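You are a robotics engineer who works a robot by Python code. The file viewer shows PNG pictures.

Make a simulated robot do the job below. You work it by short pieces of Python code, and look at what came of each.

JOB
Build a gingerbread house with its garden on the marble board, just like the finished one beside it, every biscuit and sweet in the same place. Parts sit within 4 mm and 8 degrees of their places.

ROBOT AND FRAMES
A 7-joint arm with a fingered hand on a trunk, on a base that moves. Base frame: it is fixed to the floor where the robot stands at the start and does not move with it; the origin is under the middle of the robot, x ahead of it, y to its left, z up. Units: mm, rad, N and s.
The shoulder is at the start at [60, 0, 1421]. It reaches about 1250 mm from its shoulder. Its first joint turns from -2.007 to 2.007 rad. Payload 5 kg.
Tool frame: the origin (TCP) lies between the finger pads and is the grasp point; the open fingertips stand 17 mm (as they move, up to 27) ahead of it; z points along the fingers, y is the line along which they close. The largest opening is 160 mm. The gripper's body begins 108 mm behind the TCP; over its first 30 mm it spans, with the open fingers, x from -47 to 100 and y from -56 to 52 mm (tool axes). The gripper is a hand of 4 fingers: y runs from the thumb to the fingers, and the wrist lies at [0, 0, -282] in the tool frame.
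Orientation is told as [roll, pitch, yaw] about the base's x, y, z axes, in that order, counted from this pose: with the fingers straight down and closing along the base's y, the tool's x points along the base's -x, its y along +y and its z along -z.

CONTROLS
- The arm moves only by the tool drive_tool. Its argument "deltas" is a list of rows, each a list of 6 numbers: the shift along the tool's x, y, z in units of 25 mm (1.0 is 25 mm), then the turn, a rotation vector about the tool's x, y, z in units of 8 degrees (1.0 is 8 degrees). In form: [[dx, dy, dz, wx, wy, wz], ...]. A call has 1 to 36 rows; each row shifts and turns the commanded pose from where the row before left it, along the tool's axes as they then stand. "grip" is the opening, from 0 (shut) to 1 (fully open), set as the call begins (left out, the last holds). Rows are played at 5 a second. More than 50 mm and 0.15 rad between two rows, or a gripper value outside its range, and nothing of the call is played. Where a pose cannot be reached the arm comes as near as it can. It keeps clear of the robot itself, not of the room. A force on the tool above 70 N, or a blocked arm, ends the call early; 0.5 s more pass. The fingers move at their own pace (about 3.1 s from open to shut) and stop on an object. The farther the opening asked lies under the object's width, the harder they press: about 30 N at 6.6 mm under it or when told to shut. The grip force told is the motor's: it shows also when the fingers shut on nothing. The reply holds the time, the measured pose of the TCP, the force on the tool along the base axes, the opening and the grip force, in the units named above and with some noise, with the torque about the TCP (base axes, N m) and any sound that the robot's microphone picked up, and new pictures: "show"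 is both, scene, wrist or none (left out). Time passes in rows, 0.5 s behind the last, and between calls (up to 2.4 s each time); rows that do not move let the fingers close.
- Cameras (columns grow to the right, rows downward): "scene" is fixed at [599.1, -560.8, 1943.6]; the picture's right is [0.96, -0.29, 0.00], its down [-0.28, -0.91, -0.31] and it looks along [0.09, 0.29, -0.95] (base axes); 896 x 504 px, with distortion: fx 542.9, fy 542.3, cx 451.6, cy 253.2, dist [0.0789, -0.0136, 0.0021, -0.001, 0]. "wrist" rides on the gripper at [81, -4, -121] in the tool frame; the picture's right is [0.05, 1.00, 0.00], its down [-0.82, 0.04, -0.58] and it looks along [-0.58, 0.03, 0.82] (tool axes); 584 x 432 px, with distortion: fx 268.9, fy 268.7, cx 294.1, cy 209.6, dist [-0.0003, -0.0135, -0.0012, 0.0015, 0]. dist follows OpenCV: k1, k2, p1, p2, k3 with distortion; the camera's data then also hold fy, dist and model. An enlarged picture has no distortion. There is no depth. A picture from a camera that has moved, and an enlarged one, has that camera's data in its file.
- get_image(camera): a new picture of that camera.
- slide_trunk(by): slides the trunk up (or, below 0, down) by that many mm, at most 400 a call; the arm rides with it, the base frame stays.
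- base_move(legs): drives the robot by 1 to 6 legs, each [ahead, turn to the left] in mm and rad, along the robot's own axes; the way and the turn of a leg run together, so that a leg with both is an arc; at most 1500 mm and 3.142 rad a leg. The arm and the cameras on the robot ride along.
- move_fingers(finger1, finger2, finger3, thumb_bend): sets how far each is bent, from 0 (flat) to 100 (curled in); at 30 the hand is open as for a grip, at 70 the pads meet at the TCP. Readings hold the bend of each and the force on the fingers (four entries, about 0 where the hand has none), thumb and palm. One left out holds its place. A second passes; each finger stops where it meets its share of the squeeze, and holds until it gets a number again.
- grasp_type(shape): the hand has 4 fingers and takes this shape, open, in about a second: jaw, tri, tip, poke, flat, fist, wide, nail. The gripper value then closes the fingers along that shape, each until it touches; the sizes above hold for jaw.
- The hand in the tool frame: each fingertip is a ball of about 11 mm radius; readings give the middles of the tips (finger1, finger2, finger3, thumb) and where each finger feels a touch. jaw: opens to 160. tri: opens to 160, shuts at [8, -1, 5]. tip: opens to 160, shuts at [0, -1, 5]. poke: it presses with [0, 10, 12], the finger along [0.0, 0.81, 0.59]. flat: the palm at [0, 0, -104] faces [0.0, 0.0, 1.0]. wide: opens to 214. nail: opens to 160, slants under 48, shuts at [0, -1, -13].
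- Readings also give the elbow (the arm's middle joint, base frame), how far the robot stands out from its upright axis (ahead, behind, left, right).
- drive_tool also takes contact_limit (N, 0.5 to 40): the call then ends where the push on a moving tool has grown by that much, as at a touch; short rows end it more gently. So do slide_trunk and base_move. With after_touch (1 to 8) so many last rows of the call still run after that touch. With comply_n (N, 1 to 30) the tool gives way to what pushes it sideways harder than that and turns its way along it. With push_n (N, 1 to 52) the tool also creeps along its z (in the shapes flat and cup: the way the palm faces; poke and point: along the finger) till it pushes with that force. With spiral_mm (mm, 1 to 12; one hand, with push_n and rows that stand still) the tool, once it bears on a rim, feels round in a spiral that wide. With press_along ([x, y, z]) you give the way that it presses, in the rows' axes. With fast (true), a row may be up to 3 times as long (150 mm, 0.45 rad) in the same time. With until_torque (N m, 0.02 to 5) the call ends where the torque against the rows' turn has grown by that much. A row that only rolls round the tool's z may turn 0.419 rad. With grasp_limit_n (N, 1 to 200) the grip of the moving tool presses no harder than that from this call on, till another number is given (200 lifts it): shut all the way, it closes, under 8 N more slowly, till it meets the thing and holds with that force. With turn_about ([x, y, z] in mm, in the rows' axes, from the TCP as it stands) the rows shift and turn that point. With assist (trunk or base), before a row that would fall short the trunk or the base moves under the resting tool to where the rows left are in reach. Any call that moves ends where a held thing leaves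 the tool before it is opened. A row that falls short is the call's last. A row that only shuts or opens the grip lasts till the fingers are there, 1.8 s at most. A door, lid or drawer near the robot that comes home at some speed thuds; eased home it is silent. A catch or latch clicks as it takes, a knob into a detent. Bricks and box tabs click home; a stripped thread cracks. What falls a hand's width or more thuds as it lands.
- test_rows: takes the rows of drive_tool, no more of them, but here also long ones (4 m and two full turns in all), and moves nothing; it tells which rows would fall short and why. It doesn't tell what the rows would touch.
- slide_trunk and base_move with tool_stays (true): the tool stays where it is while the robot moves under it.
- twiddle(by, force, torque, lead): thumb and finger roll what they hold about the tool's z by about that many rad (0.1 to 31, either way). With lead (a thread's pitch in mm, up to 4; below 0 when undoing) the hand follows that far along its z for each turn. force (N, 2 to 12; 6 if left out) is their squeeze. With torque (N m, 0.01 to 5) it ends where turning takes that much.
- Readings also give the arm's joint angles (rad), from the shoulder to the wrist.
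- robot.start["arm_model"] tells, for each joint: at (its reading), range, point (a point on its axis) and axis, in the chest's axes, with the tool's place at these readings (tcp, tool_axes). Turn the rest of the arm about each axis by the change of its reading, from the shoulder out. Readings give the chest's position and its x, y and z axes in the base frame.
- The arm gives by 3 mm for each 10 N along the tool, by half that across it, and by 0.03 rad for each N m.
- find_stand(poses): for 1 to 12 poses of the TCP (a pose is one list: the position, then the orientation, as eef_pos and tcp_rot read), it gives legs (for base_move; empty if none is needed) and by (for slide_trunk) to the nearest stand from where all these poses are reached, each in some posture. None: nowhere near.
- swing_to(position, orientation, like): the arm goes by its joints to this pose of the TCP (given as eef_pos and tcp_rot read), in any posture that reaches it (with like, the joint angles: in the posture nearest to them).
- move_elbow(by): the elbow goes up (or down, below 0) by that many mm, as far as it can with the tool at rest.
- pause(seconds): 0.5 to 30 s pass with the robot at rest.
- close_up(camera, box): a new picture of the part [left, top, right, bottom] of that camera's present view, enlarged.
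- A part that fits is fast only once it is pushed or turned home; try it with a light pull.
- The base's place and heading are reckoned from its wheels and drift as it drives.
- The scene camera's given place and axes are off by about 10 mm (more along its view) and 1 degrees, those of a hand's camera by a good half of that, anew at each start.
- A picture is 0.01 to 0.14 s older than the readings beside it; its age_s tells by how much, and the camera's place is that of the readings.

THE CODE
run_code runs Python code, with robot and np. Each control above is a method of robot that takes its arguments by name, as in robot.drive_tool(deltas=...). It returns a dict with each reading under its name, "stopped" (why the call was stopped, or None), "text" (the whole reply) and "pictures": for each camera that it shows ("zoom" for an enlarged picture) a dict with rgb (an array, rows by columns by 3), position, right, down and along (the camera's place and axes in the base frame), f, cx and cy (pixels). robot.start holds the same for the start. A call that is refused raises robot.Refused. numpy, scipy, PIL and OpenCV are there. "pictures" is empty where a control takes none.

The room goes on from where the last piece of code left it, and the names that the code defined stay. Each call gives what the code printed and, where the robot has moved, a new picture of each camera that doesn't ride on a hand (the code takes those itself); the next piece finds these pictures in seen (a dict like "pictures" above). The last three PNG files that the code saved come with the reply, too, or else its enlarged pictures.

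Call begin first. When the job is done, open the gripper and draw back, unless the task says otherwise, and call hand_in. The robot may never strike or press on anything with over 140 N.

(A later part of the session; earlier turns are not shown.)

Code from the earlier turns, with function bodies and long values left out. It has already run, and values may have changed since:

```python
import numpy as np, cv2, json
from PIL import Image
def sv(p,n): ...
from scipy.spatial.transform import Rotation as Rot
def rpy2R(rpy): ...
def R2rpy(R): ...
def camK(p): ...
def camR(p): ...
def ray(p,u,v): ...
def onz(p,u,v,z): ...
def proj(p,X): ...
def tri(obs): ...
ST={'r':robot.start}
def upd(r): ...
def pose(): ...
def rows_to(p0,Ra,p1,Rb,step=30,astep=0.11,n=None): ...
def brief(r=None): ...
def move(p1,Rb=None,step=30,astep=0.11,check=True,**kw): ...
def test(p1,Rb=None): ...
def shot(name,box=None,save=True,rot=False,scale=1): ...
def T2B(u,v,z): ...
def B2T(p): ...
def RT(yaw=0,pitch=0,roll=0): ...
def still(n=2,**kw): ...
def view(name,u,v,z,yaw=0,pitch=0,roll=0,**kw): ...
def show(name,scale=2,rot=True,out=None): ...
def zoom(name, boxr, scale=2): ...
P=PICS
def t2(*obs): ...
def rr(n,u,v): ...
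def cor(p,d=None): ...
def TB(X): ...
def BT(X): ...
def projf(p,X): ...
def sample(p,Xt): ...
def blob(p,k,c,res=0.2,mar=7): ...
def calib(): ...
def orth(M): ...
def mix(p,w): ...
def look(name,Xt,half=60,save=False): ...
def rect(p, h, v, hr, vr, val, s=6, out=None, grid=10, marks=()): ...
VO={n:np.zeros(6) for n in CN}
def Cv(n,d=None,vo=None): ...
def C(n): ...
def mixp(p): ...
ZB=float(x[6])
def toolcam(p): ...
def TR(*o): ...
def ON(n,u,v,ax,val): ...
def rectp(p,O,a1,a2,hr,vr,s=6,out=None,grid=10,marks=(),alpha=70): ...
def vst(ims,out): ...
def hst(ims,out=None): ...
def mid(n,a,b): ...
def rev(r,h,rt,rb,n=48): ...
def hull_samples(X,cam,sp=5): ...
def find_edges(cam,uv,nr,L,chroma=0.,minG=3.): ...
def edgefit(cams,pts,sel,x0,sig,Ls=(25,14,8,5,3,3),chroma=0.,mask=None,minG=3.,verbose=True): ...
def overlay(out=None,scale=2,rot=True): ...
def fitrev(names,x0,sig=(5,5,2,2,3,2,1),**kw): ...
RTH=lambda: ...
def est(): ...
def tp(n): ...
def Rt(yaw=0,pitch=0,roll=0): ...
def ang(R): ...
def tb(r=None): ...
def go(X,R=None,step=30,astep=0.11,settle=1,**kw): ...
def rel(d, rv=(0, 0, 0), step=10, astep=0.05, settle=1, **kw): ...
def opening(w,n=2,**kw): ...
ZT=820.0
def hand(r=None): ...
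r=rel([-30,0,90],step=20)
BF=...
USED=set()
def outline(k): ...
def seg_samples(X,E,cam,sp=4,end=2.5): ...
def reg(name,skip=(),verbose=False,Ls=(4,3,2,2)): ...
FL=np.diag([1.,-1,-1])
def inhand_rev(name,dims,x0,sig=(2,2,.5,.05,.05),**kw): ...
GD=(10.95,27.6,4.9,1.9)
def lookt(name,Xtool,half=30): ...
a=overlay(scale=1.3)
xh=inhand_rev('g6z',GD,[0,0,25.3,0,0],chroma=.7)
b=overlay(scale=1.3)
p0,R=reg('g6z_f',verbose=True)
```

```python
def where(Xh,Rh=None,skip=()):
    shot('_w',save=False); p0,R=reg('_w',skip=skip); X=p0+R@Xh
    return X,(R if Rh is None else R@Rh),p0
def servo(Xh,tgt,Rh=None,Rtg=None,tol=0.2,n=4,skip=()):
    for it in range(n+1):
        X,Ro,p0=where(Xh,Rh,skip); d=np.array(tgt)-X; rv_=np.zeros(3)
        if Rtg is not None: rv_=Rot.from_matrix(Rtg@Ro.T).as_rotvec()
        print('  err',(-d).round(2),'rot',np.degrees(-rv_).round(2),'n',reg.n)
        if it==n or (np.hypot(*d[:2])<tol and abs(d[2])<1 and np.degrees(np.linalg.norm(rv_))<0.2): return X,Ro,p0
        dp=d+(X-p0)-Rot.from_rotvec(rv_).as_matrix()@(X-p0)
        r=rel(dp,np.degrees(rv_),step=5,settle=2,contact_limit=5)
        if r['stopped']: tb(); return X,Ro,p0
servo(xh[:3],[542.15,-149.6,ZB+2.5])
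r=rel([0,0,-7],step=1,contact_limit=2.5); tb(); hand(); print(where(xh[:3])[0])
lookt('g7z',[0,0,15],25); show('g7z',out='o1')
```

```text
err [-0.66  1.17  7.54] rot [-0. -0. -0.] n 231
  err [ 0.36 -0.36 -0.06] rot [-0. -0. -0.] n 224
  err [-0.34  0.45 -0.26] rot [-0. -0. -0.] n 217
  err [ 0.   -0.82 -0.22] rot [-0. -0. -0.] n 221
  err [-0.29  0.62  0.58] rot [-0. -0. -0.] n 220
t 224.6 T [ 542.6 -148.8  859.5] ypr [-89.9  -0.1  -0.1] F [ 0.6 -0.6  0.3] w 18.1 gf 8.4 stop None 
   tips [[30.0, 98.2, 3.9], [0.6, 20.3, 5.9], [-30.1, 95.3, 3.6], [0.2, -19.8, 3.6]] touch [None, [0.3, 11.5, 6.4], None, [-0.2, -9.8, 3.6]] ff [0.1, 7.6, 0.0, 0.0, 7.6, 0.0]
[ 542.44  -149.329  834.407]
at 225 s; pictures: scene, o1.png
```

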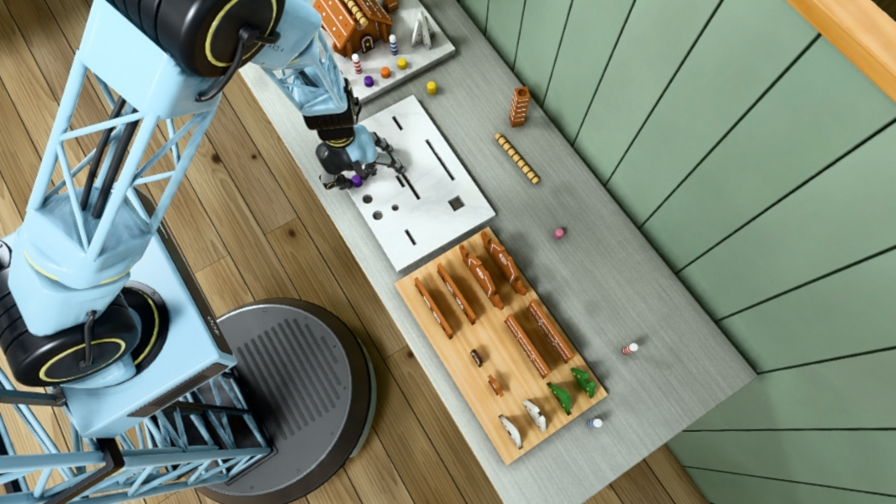

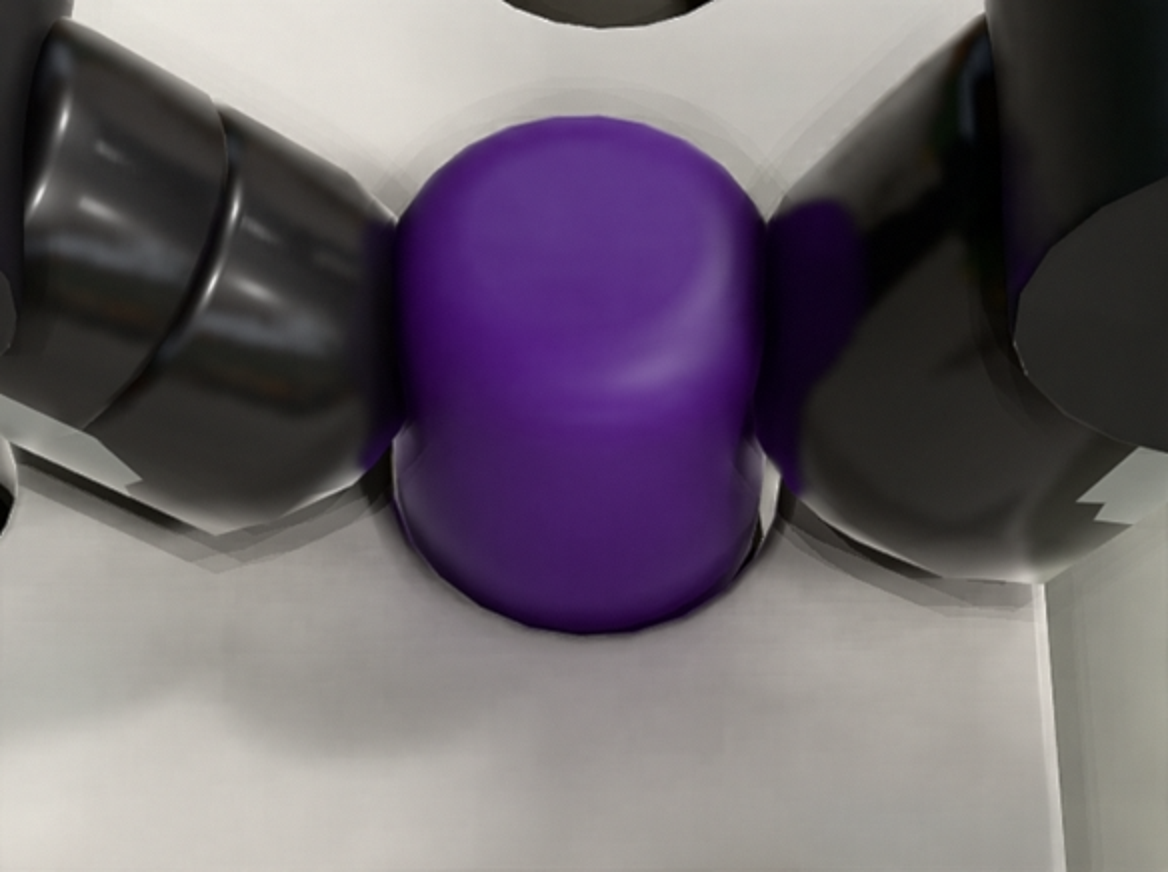

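```python
import inspect
def edgefit(cams,pts,sel,x0,sig,Ls=(25,14,8,5,3,3),chroma=0.,mask=None,minG=3.,verbose=True,dsd=2.5,xs=None):
    x0=np.array(x0,float); x=x0.copy() if xs is None else np.array(xs,float); sig=np.array(sig,float)
    for L in Ls:
        D=[]; X=pts(x)
        for c in cams:
            S=sel(X,c)
            if len(S)==0: continue
            i,j,t=S[:,0].astype(int),S[:,1].astype(int),S[:,2:3]; Y=X[i]*(1-t)+X[j]*t
            uv=projf(c,TB(Y)); tg=projf(c,TB(Y+0.01*(X[j]-X[i])))-uv; tg/=np.linalg.norm(tg,axis=1)[:,None]+1e-12; nr=np.c_[tg[:,1],-tg[:,0]]
            h,w=c['rgb'].shape[:2]; ok=(uv[:,0]>3)&(uv[:,0]<w-4)&(uv[:,1]>3)&(uv[:,1]<h-4)
            if mask is not None: ok&=mask(Y,c)
            if not ok.any(): continue
            i,j,t,uv,nr=i[ok],j[ok],t[ok],uv[ok],nr[ok]
            d,g=find_edges(c,uv,nr,L,chroma,minG); ok=g>0
            D.append((c,i[ok],j[ok],t[ok],(uv+d[:,None]*nr)[ok],nr[ok],np.sqrt(np.minimum(g[ok],20)/20)))
        def rs(x,D=D):
            X=pts(x); return [((projf(c,TB(X[i]*(1-t)+X[j]*t))-q)*nr).sum(1) for c,i,j,t,q,nr,w in D]
        W=np.concatenate([d[6] for d in D]); sc=max(0.7,L/4)
        for _ in range(4):
            e=np.concatenate(rs(x)); J=np.stack([(np.concatenate(rs(x+np.eye(len(x))[k]*sig[k]*1e-3))-e)/1e-3 for k in range(len(x))],1)
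            w=W**2/(1+(e/(sc*(3 if _==0 and L>5 else 1)))**2)/(sc*dsd)**2
            H=J.T@(J*w[:,None])+np.eye(len(x)); x=x-sig*np.linalg.solve(H,J.T@(w*e)+(x-x0)/sig)
    e=np.concatenate(rs(x)); sd=sig*np.sqrt(np.diag(np.linalg.inv(H)))
    if verbose: print('fit',x,'sd',sd,'n',len(e),'med',round(float(np.median(abs(e))),2),'inl',round(float((abs(e)<1).mean()),2))
    edgefit.last=(D,pts(x)); return x
def reg(name,skip=(),verbose=False,Ls=(4,3,2,2)):
    VO.pop(name,None); c=C(name); Xs=[];E=[]
    for k in BF:
        if k in USED or k in skip: continue
        o=outline(k); n0=len(Xs); Xs+=list(o); E+=[(n0+i,n0+(i+1)%len(o)) for i in range(len(o))]
    Xs=np.array(Xs); cp=BT(c['position'])
    def sel(X,cam):
        S=seg_samples(X,E,cam); i,j,t=S[:,0].astype(int),S[:,1].astype(int),S[:,2:3]; Y=X[i]*(1-t)+X[j]*t; d=X[j]-X[i]; d/=np.linalg.norm(d,axis=1)[:,None]; n=np.c_[d[:,1],-d[:,0],0*d[:,0]]
        a=sample(cam,(Y+2.5*n)[None])[0].astype(float); b=sample(cam,(Y-2*n)[None])[0].astype(float)
        ok=(a.min(1)>110)&(np.ptp(a,axis=1)<25)&(b.mean(1)<a.mean(1)-15)&(np.ptp(b,axis=1)<35)
        return S[ok]
    pts=lambda x:(Xs-cp)@Rot.from_rotvec(x[3:]).as_matrix().T+cp+x[:3]
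    x=edgefit([c],pts,sel,np.zeros(6),[.6,.6,.6,.001,.001,.001],Ls=Ls,verbose=verbose,dsd=0.7)
    Rm=RTH()@Rot.from_rotvec(x[3:]).as_matrix()@RTH().T; Rc=camR(c); Rn=Rc@Rm
    VO[name]=np.r_[-TB(x[:3]),Rot.from_matrix(Rn@Rc.T).as_rotvec()]
    reg.n=sum(len(d[1]) for d in edgefit.last[0])
    return tp(name)
r=opening(34); tb(); hand()
USED.add('g2')
rel([0,0,25],step=8,settle=2); lookt('g8z',[0,0,45],30); show('g8z',out='o1')
# repeatability of small moves
X0=where(xh[:3])[0]
for d in [[0,0,0],[0,0,0],[0,.5,0],[0,.5,0],[0,-.5,0],[0,-.5,0],[.5,0,0],[.5,0,0],[-1,0,0],[0,0,-5],[0,0,5]]:
    rel(d,settle=2); print(d,(where(xh[:3])[0]-X0).round(2))
```

```text
t 227.2 T [ 542.6 -148.8  859.7] ypr [-89.9  -0.1  -0.1] F [ 0.5  0.2 -0.5] w 32.3 gf 0.1 stop None 
   tips [[29.8, 121.9, -12.9], [-0.5, 27.0, 7.2], [-30.2, 123.3, -12.1], [0.2, -28.3, 4.6]] touch None ff [0.0, 0.0, 0.0, 0.1, 0.0, 0.0]
[0, 0, 0] [ 0.08 -0.13  0.17]
[0, 0, 0] [ 0.04 -0.14  0.18]
[0, 0.5, 0] [ 0.05 -0.13  0.21]
[0, 0.5, 0] [-0.41  1.09 -0.08]
[0, -0.5, 0] [-0.81  0.19 -0.2 ]
[0, -0.5, 0] [-0.82  0.27 -0.22]
[0.5, 0, 0] [ 0.11 -0.14 -0.33]
[0.5, 0, 0] [ 0.12 -0.14 -0.31]
[-1, 0, 0] [ 0.11 -0.14 -0.31]
[0, 0, -5] [-0.27  0.06 -4.53]
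[0, 0, 5] [-0.2  -0.13  0.2 ]
at 236 s; pictures: scene, o1.png
```

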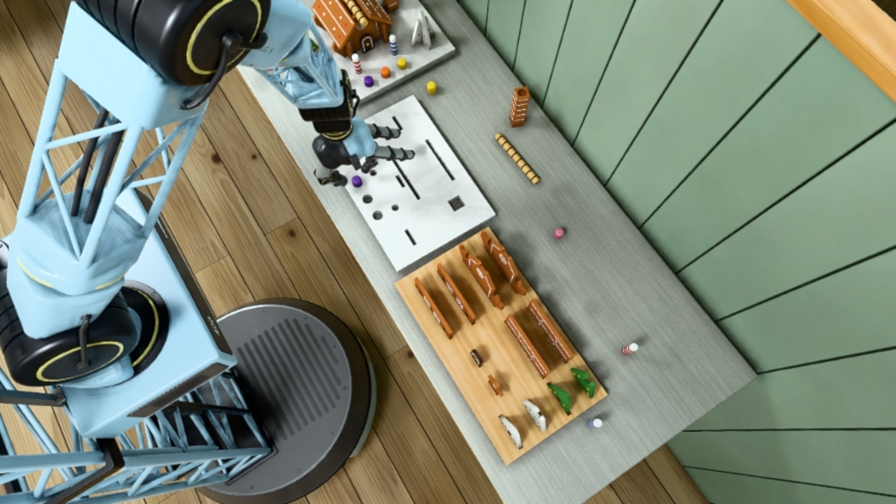

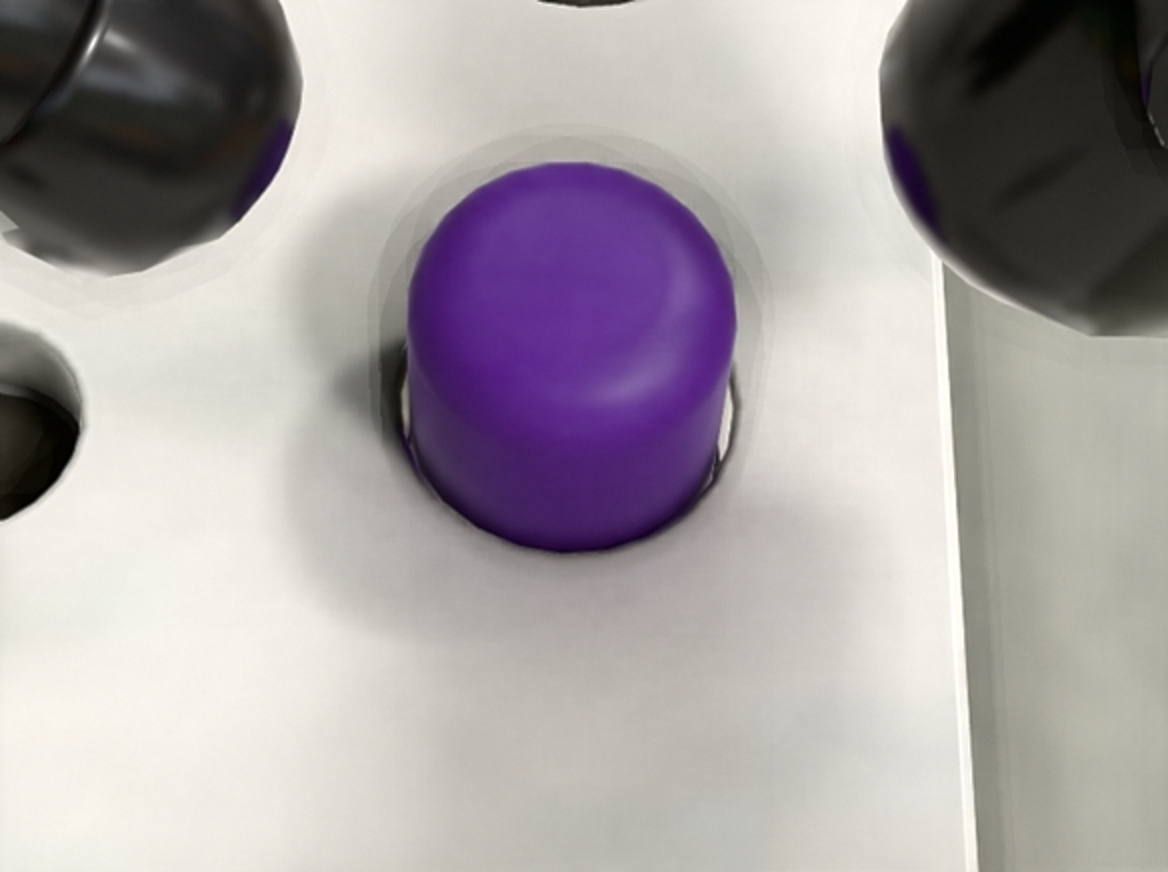

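```python
reg('g8z_f'); VO['g8z']=VO['g8z_f']
def seated(names,k,dims,z0,zb=None,cen=None,sigxy=.4,**kw):
    B=rev(*dims); zb=ZB if zb is None else zb; cen=BF[k][:2] if cen is None else cen
    return edgefit([C(n) for n in names],lambda x:B@Rot.from_rotvec([x[3],x[4],0]).as_matrix().T+x[:3],hull_samples,[*cen,z0,0,0],[sigxy,sigxy,4,.02,.02],mask=lambda Y,c:Y[:,2]>zb+2,**kw)
seated(['g8z'],'g2',GD,ZB-11,chroma=.7)
rel([0,0,130],step=30)
upd(robot.grasp_type(shape='wide'))
go([740,20,1060],Rt(0,10),settle=2); shot('m4',save=False); show('m4')
look('y1',[812,-15,835],30)
go([720,210,1080],Rt(0,25),settle=2); shot('m5',save=False); look('m5a',[715,220,920],85,True); look('o1z',[500,250,835],30)
show('m5')
```

```text
fit [ 542.171 -149.577  828.441   -0.001    0.   ] sd [0.252 0.352 0.658 0.018 0.012] n 68 med 0.19 inl 0.97
at 247 s; pictures: scene, m4.png, m5a.png, m5.png
```

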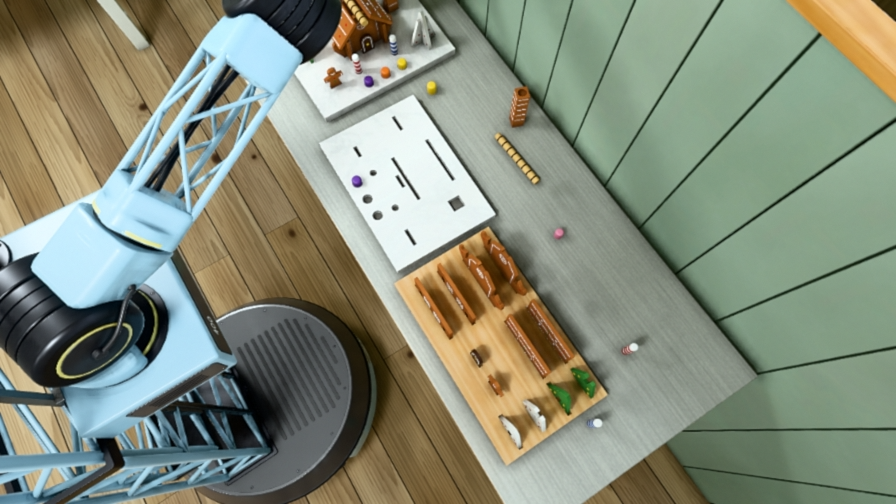

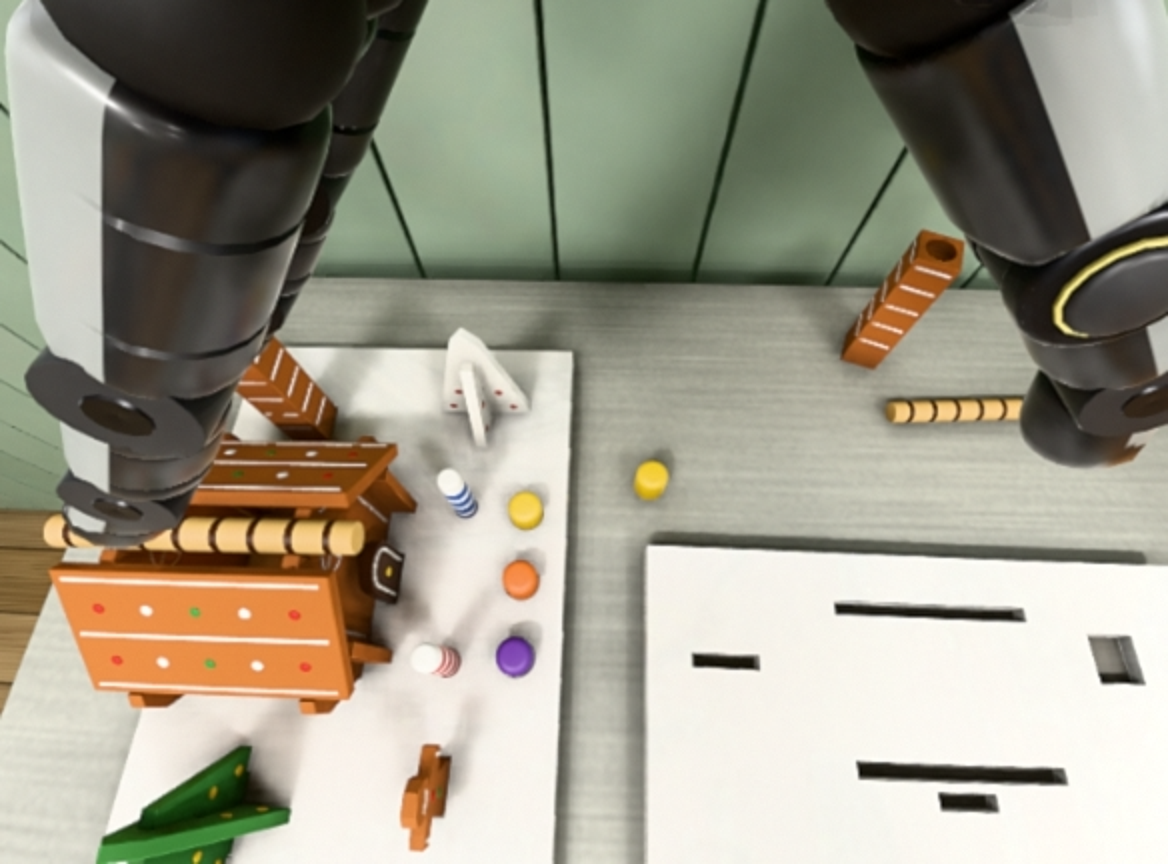

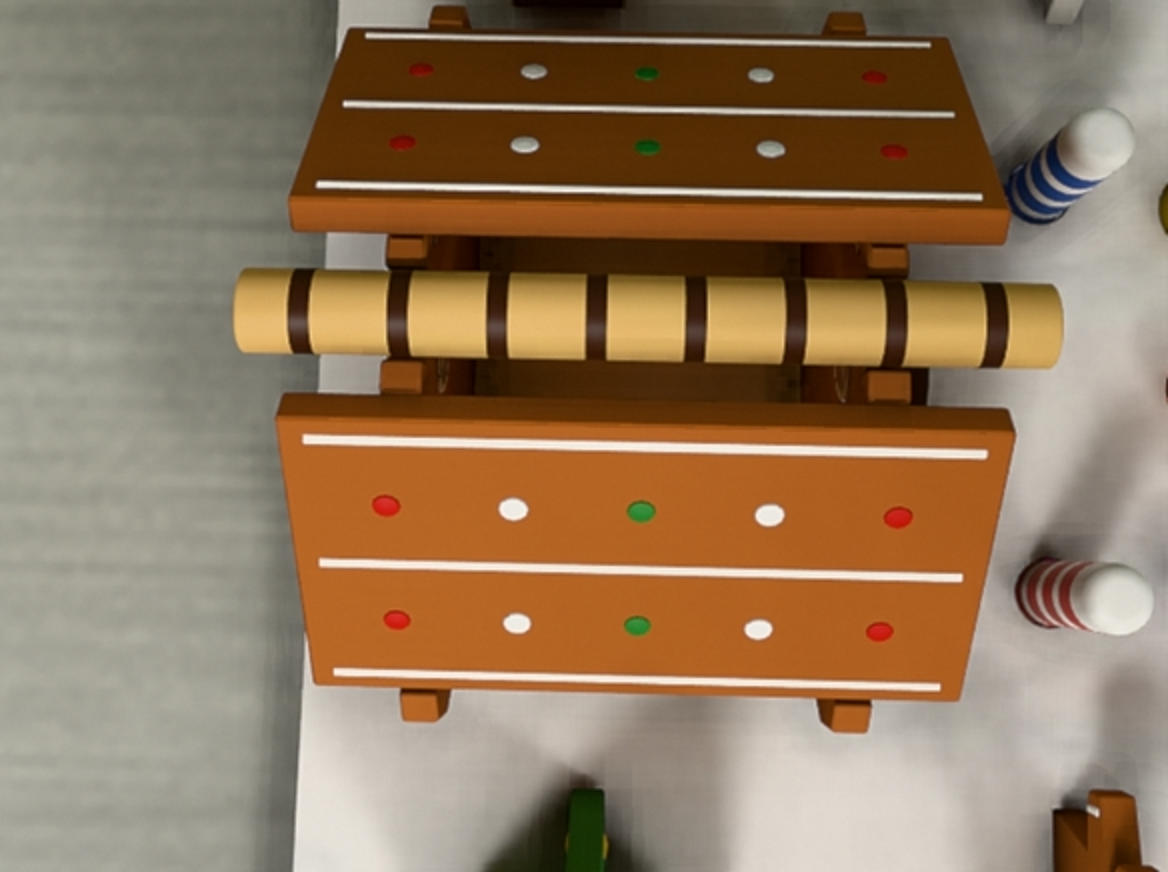

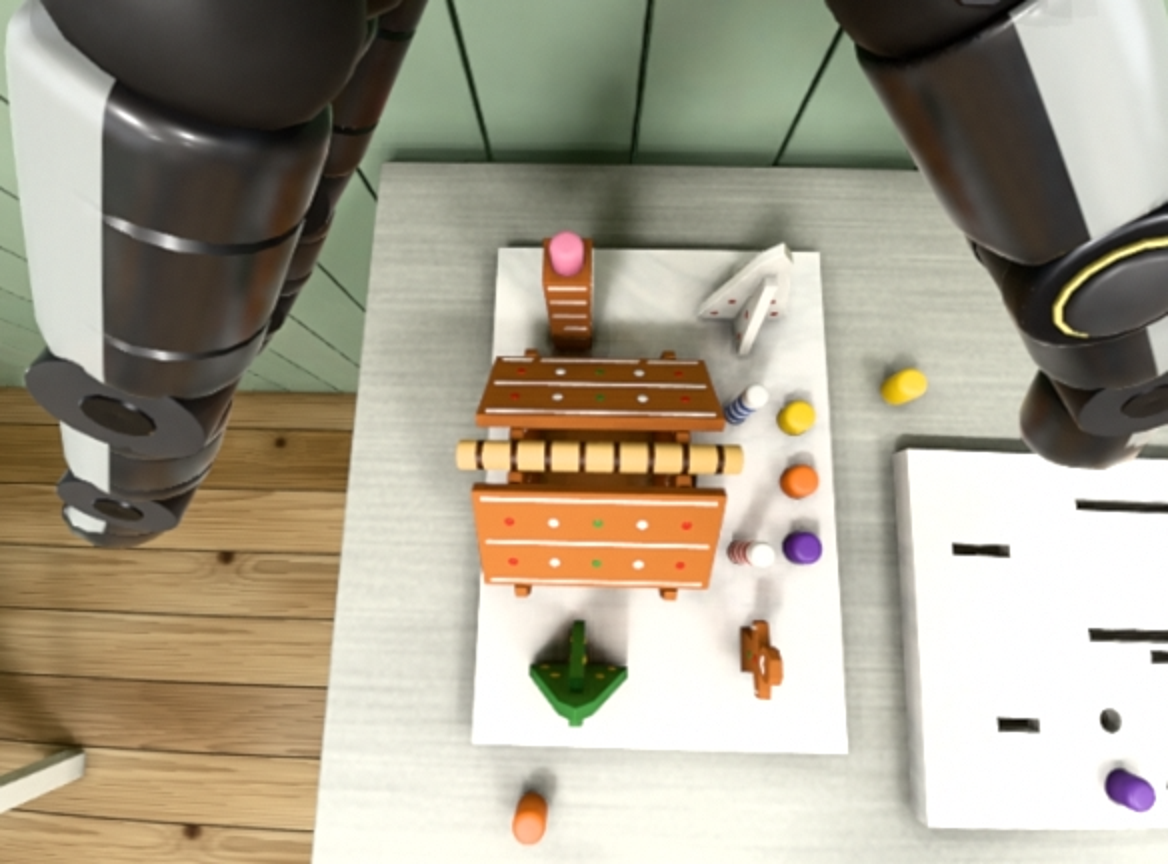

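```python
print(ON('m5',529,824,'z',845),ON('m5',912,382,'z',845))
def fitstand(names,dims,x0,sz=.7,**kw):
    B=rev(*dims)
    return edgefit([C(n) for n in names],lambda x:B+x[:3],hull_samples,[x0[0],x0[1],ZT],[5,5,sz],**kw)
xo=ON('m5',529,824,'z',845)
go([480,255,1060],Rt(0),settle=0); upd(robot.grasp_type(shape='tip')); opening(40)
go([xo[0],xo[1],900],Rt(0),settle=2); tb()
look('h1',[xo[0],xo[1],835],28)
xo=fitstand(['h1'],GD,xo,chroma=.7,Ls=(40,25,14,8,5,3)); overlay('o1',1.3); show('h1_f',out='o2')
```

```text
[509.965 243.41  845.   ] [814.774 -18.604 845.   ]
t 257.9 T [507.6 244.2 900.1] ypr [-0.  -0.1  0.1] F [ 0.5 -0.5 -0.4] w 40.5 gf 0.0 stop None 
fit [506.27  244.036 819.329] sd [0.152 0.032 0.315] n 131 med 0.15 inl 1.0
at 258 s; pictures: scene, o1.png, o2.png
```

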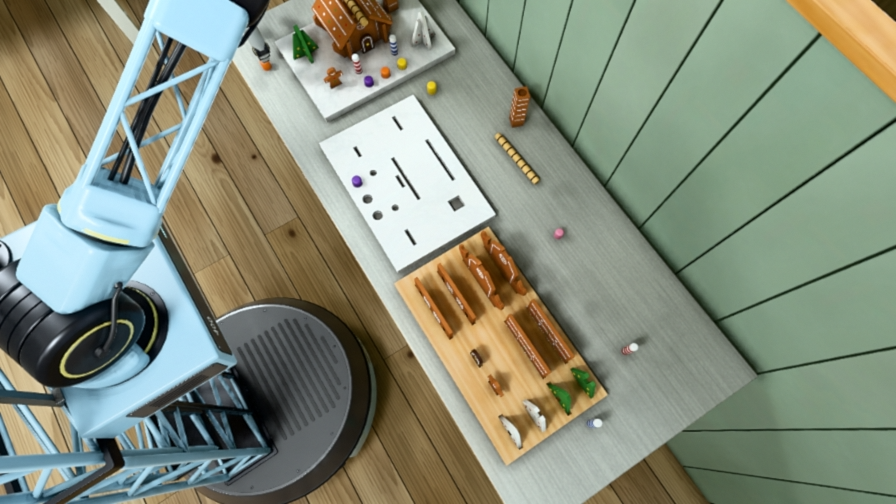

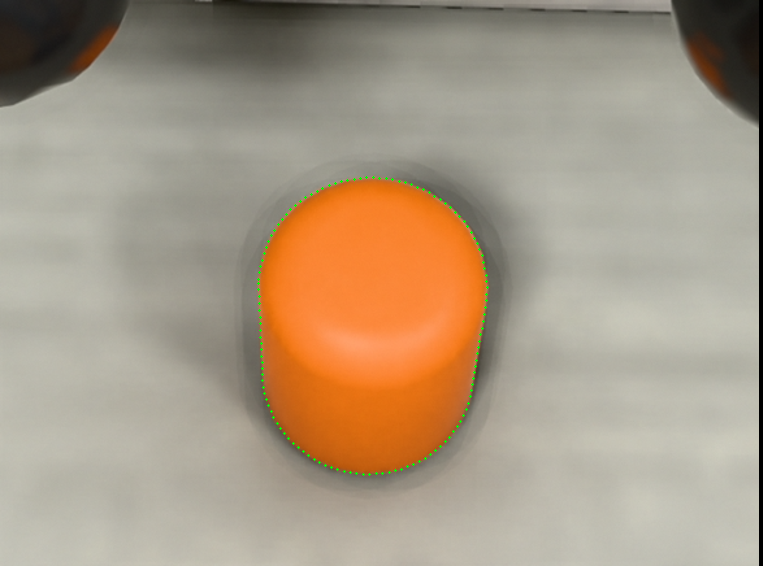

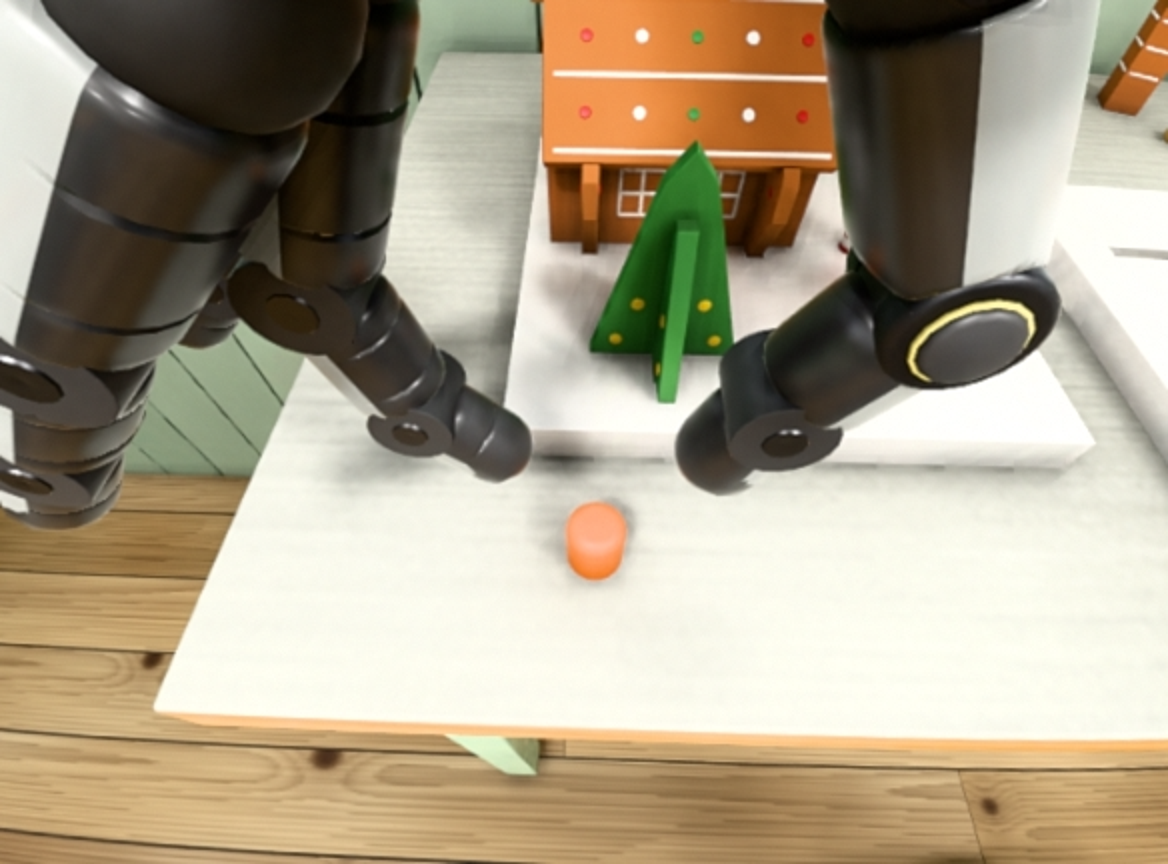

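```python
def descend(X,R=None,lim=5,pre=20):
    go(np.array(X)+[0,0,pre],R,settle=2,contact_limit=8); p0,_=est()
    r=rel(np.array(X)-p0,step=5,contact_limit=lim); tb(); return r
def grab(w,f=8,n=4):
    r=still(1,grip=float(max(w,0)/160),grasp_limit_n=f); r=still(n); tb(); hand(); return r
def pick_rev(xo,yaw,hz,w,f=8):
    R=Rt(yaw); r=descend(np.array([xo[0],xo[1],xo[2]+hz])+R@[0,.3,0],R)
    if r['stopped']: return None
    z=est()[0][2]; grab(w,f); rel([0,0,40],step=8); return z-xo[2]
hz=pick_rev(xo,0,25.5,15); print(hz); hand()
rel([-20,0,110],step=25); 
go([500,-100,1000],Rt(-45),settle=0); go([542.15,-195.6,920],Rt(-90),settle=0); go([542.15,-195.6,880],Rt(-90),settle=2); tb(); hand()
lookt('h2',[0,0,15],25)
xh=inhand_rev('h2',GD,[0,0,hz,0,0],chroma=.7); overlay('o1',1.3)
```

```text
t 261.3 T [507.3 242.7 844.9] ypr [-0.  -0.1  0.1] F [-0.4  0.3  0.5] w 40.5 gf 0.0 stop None 
t 264.5 T [507.3 242.8 844.9] ypr [-0.  -0.1  0.1] F [-0.2 -0.3 -0.7] w 19.3 gf 8.3 stop None 
   tips [[30.2, 96.6, 4.0], [0.1, 18.1, 5.4], [-29.9, 100.6, 3.4], [0.2, -21.9, 3.9]] touch [None, [0.8, 9.8, 6.0], None, [-0.1, -12.3, 4.3]] ff [0.0, 6.6, 0.1, 0.0, 6.7, 0.0]
25.277138217202037
   tips [[30.7, 95.0, 4.2], [0.1, 18.1, 5.4], [-29.9, 100.6, 3.4], [0.2, -21.9, 3.9]] touch [None, [0.7, 9.7, 5.9], None, [-0.1, -12.1, 3.3]] ff [0.0, 6.6, 0.0, 0.0, 6.7, 0.0]
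t 273.3 T [ 540.6 -193.7  881.6] ypr [-89.9   0.3   0.1] F [ 0.1 -0.1  1.5] w 19.3 gf 7.7 stop None 
   tips [[30.7, 95.0, 4.2], [0.5, 18.9, 5.8], [-29.9, 100.6, 3.4], [0.8, -21.3, 3.0]] touch [None, [1.2, 10.5, 6.0], None, [-0.1, -11.7, 3.8]] ff [0.0, 6.5, 0.1, 0.0, 6.5, 0.1]
fit [-0.353 -1.398 25.279  0.067  0.012] sd [0.179 0.072 0.437 0.006 0.013] n 128 med 0.31 inl 0.91
  tilt deg [3.864 0.685]
at 273 s; pictures: scene, o1.png
```

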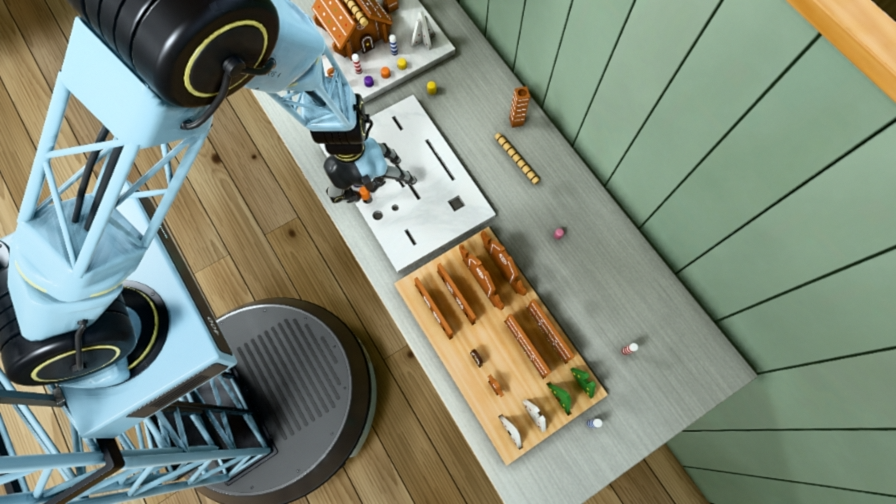

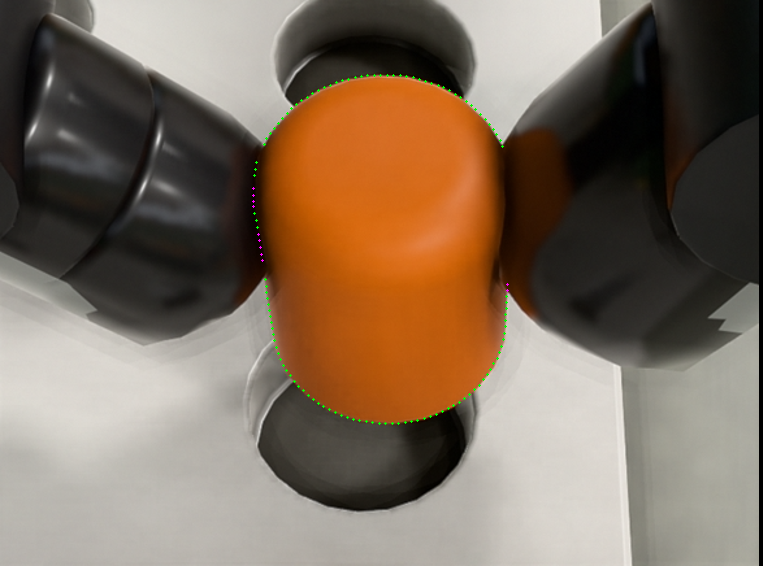

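```python
def servo(Xh,tgt,Rh=None,Rtg=None,tol=0.3,n=4,skip=()):
    for it in range(n+1):
        X,Ro,p0=where(Xh,Rh,skip); d=np.array(tgt)-X; rv_=np.zeros(3)
        if Rtg is not None: rv_=Rot.from_matrix(Rtg@Ro.T).as_rotvec()
        print('  err',(-d).round(2),'rot',np.degrees(-rv_).round(2),'n',reg.n)
        a=np.degrees(np.linalg.norm(rv_))
        if it==n or (max(abs(d[:2]))<tol and abs(d[2])<1 and a<0.3): return X,Ro,p0
        if a<0.25: rv_=rv_*0
        if it>0 and np.linalg.norm(d)<1.5: d=d*0.8
        dp=d+(X-p0)-Rot.from_rotvec(rv_).as_matrix()@(X-p0)
        r=rel(dp,np.degrees(rv_),step=5,astep=0.03,settle=2,contact_limit=5)
        if r['stopped']: tb(); return X,Ro,p0
def Rrev(xh): return Rot.from_rotvec([xh[3],xh[4],0]).as_matrix()@FL
servo(xh[:3],[542.15,-195.6,ZB+2.5],Rrev(xh),Rt(-90)@FL)
r=rel([0,0,-7],step=1,contact_limit=2.5); tb(); hand(); print(where(xh[:3])[0])
lookt('h3',[0,0,15],25); show('h3',out='o1',scale=1.3)
```

```text
err [-2.23  0.75 14.89] rot [0.97 3.72 0.12] n 220
  err [ 0.2  -0.12 -0.03] rot [ 0.   -0.18  0.18] n 218
t 276.2 T [ 540.8 -194.6  858.4] ypr [-89.8  -0.7   4. ] F [0.3 0.1 1.6] w 19.5 gf 8.2 stop None 
   tips [[30.7, 95.0, 4.2], [0.5, 18.9, 5.8], [-29.9, 100.6, 3.4], [0.8, -21.3, 3.0]] touch [None, [1.1, 10.9, 6.5], None, [0.6, -14.0, 6.0]] ff [0.0, 7.3, 0.0, 0.0, 8.8, 0.0]
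[ 541.841 -195.891  834.278]
at 276 s; pictures: scene, o1.png
```

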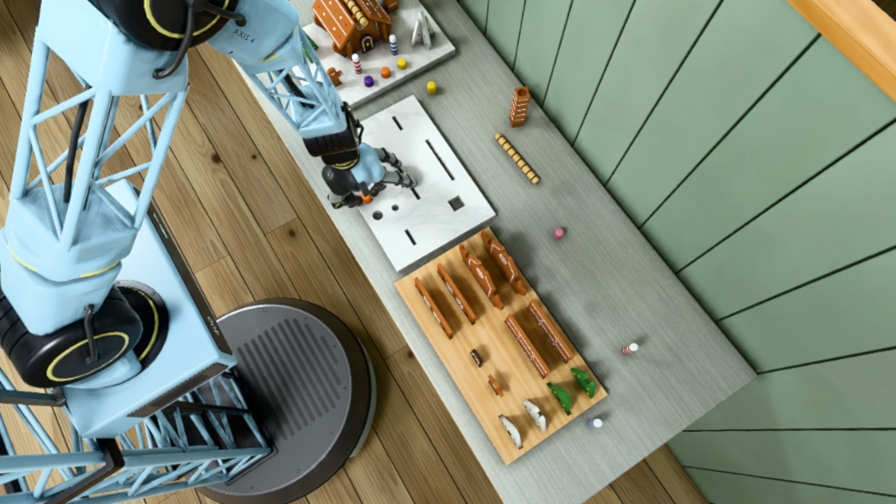

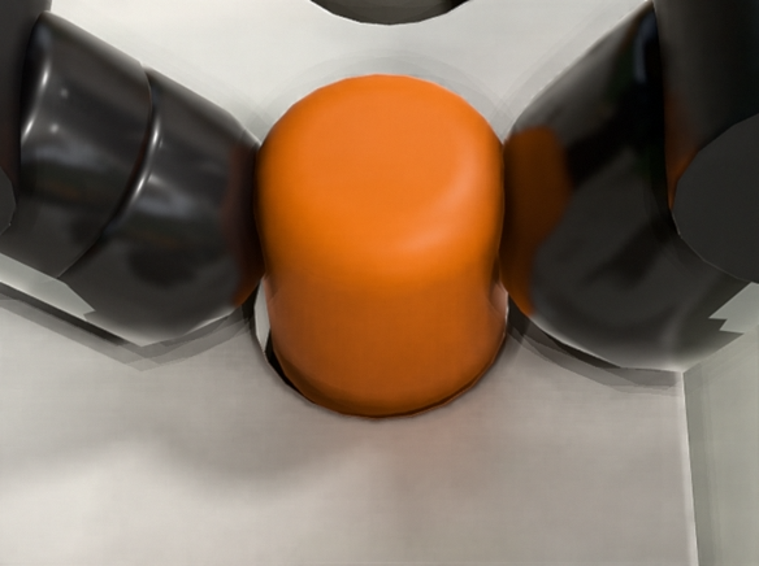

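```python
rel([0,0,1]); r=opening(34); tb(); USED.add('g0')
rel([0,0,25],step=8,settle=2); lookt('h4',[0,0,45],30); reg('h4_f'); VO['h4']=VO['h4_f']
seated(['h4'],'g0',GD,ZB-11,chroma=.7); a=overlay(scale=1.3)
rel([0,0,100],step=30); opening(40)
go([812,-19,1000],Rt(-90),settle=0); go([812,-19,900],Rt(-90),settle=2); tb()
look('h1',[812,-19,835],28)
xo=fitstand(['h1'],GD,[812,-19],chroma=.7,Ls=(40,25,14,8,5,3)); hst([a,overlay(scale=1.3)],'o1'); show('h1_f',out='o2')
```

```text
t 278.8 T [ 540.8 -194.5  858.2] ypr [-89.8  -0.7   4. ] F [-0.2  0.4 -0.4] w 35.8 gf 0.1 stop None 
fit [ 542.238 -195.656  829.075    0.002    0.002] sd [0.227 0.336 0.578 0.017 0.011] n 70 med 0.19 inl 1.0
t 286.5 T [811.8 -18.4 900.2] ypr [-90.4   0.2   0. ] F [-0.3  1.4  0.2] w 41.5 gf 0.1 stop None 
fit [814.019 -19.391 819.742] sd [0.036 0.178 0.353] n 131 med 0.21 inl 1.0
at 287 s; pictures: scene, o1.png, o2.png
```

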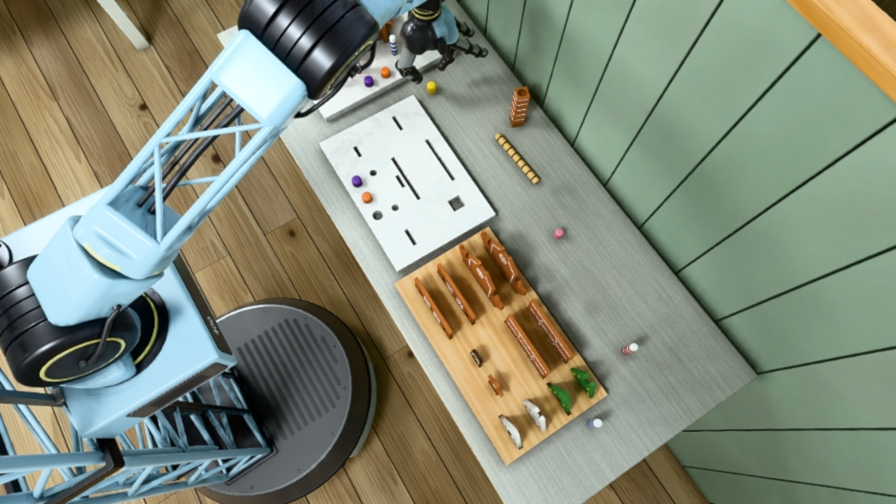

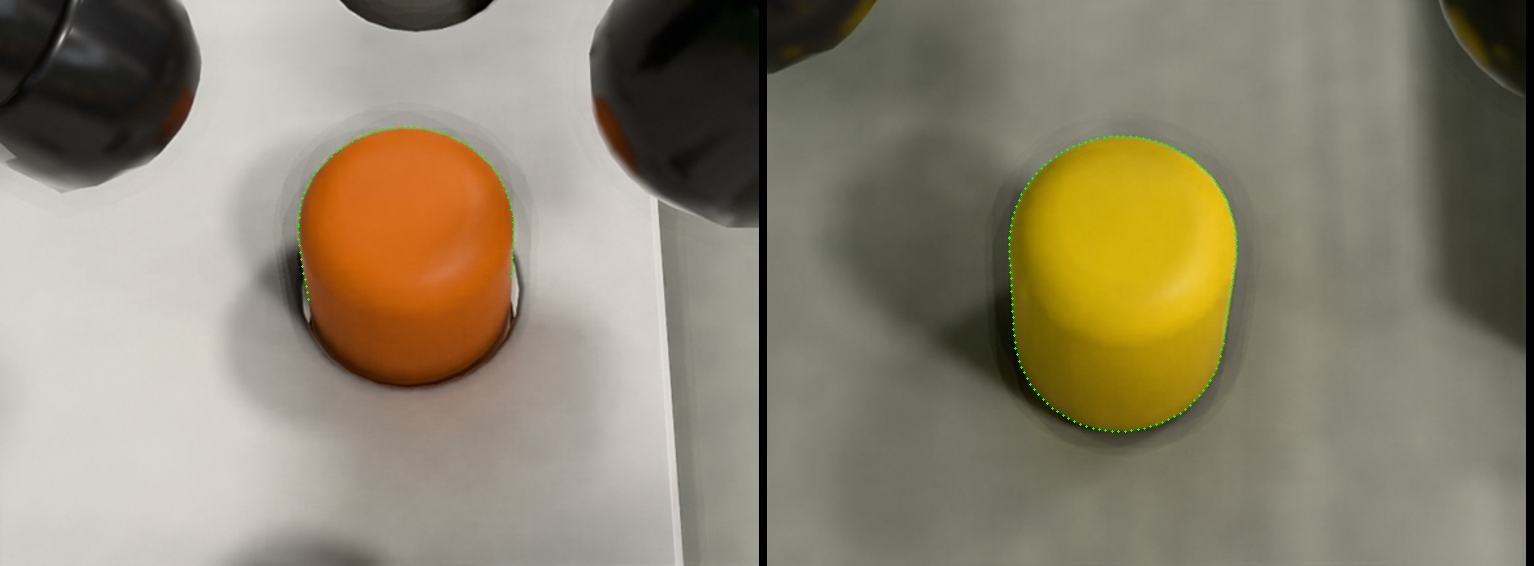

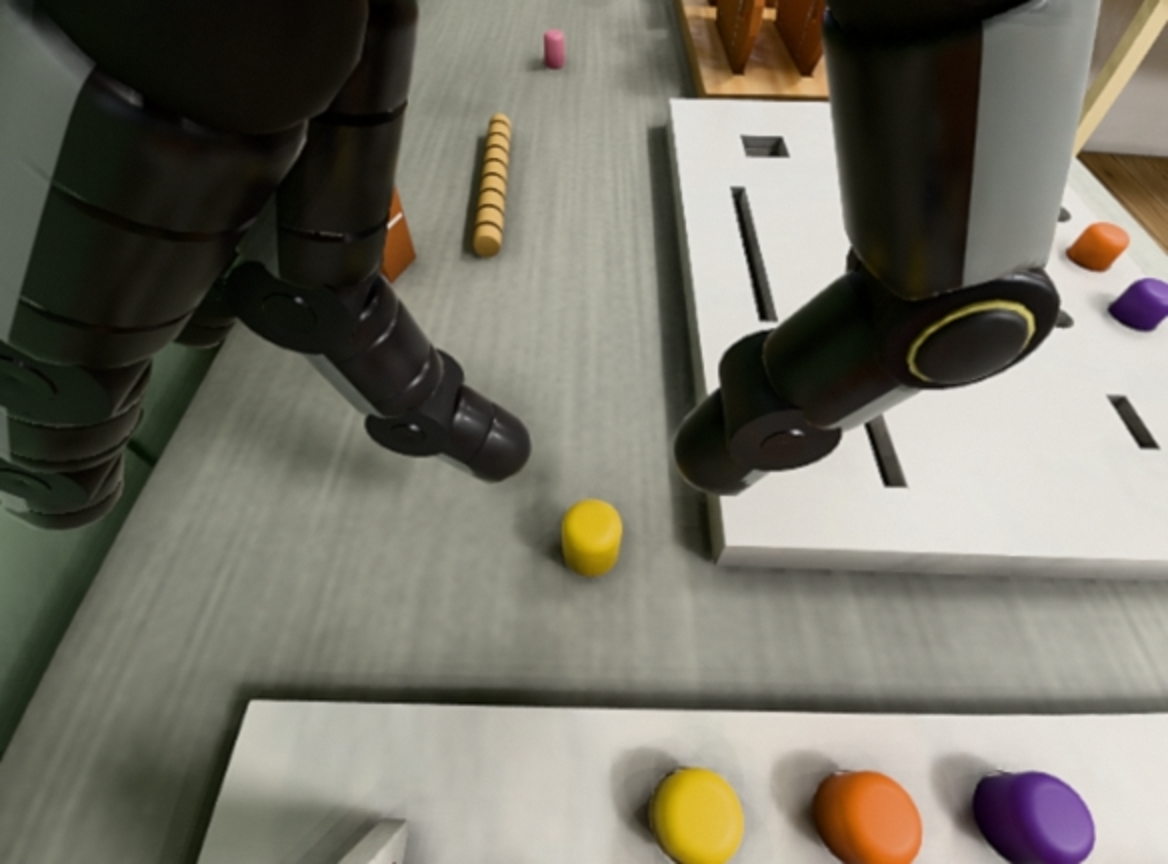

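```python
opening(32)
hz=pick_rev(xo,-90,25.5,12); print(hz); hand()
rel([0,-10,110],step=25); 
go([542.15,-241.6,940],Rt(-90),settle=0); go([542.15,-241.6,880],Rt(-90),settle=2); tb(); hand()
lookt('h2',[0,0,15],25)
xh=inhand_rev('h2',GD,[0,0,hz,0,0],chroma=.7); a=overlay(scale=1.3)
if abs(xh[0])<3 and abs(xh[1])<4:
    servo(xh[:3],[542.15,-241.6,ZB+2.5],Rrev(xh),Rt(-90)@FL)
    r=rel([0,0,-6.5],step=1,contact_limit=2.5); tb(); hand(); print(where(xh[:3])[0])
lookt('h3',[0,0,15],25); hst([a,Image.fromarray(P['h3']['rgb']).rotate(180)],'o1')
```

```text
t 291.9 T [815.9 -18.7 846.4] ypr [-89.9  -0.2   0.4] F [ 0.3  0.3 -0.2] w 33.7 gf 0.1 stop None 
t 294.3 T [816.  -18.9 846.4] ypr [-89.9  -0.2   0.4] F [ 0.4 -0.   0.1] w 19.0 gf 7.4 stop None 
   tips [[30.2, 98.8, 2.9], [-0.3, 19.1, 5.5], [-30.5, 97.8, 3.4], [0.2, -22.3, 3.2]] touch [None, [-0.4, 9.7, 6.2], None, [0.3, -11.8, 3.9]] ff [0.0, 7.0, 0.1, 0.1, 6.9, 0.1]
26.190766395171863
   tips [[30.2, 98.8, 2.9], [-0.3, 19.1, 5.5], [-30.1, 95.2, 5.5], [0.2, -22.3, 3.2]] touch [None, [-0.4, 10.2, 6.3], None, [0.1, -11.2, 3.7]] ff [0.1, 6.9, 0.0, 0.1, 6.9, 0.1]
t 301.1 T [ 541.  -239.8  879.6] ypr [-89.7   0.2  -0.2] F [ 0.2  0.  -0.3] w 19.0 gf 7.4 stop None 
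   tips [[30.2, 98.8, 2.9], [0.2, 18.1, 4.9], [-30.1, 95.2, 5.5], [0.6, -21.1, 3.7]] touch [None, [0.0, 9.3, 6.9], None, [0.3, -11.5, 3.3]] ff [0.0, 6.6, 0.0, 0.0, 6.5, 0.1]
fit [-0.947 -0.559 26.152  0.009 -0.001] sd [0.188 0.076 0.449 0.006 0.013] n 111 med 0.22 inl 0.98
  tilt deg [ 0.541 -0.036]
  err [-1.3   0.1  12.65] rot [0.06 0.76 0.18] n 266
  err [ 0.44  0.68 -0.4 ] rot [ 0.06 -0.3  -0.28] n 245
  err [ 0.07 -0.16 -0.48] rot [-0.   -0.29  0.16] n 244
  err [ 0.06 -0.25  0.67] rot [-0.2   0.48 -0.35] n 249
  err [ 0.24  0.4  -0.02] rot [-0.09 -0.27  0.13] n 246
t 306.8 T [ 542.9 -240.9  861.5] ypr [-89.8  -0.1   0.9] F [-0.4  0.2  1.1] w 18.6 gf 7.8 stop None 
   tips [[30.2, 98.8, 2.9], [-0.3, 18.7, 6.1], [-30.1, 95.2, 5.5], [-0.1, -21.2, 2.8]] touch [None, [-0.4, 10.9, 5.9], None, [0.1, -11.2, 3.8]] ff [0.0, 6.9, 0.1, 0.0, 7.0, 0.0]
[ 542.666 -241.045  834.728]
at 307 s; pictures: scene, o1.png
```

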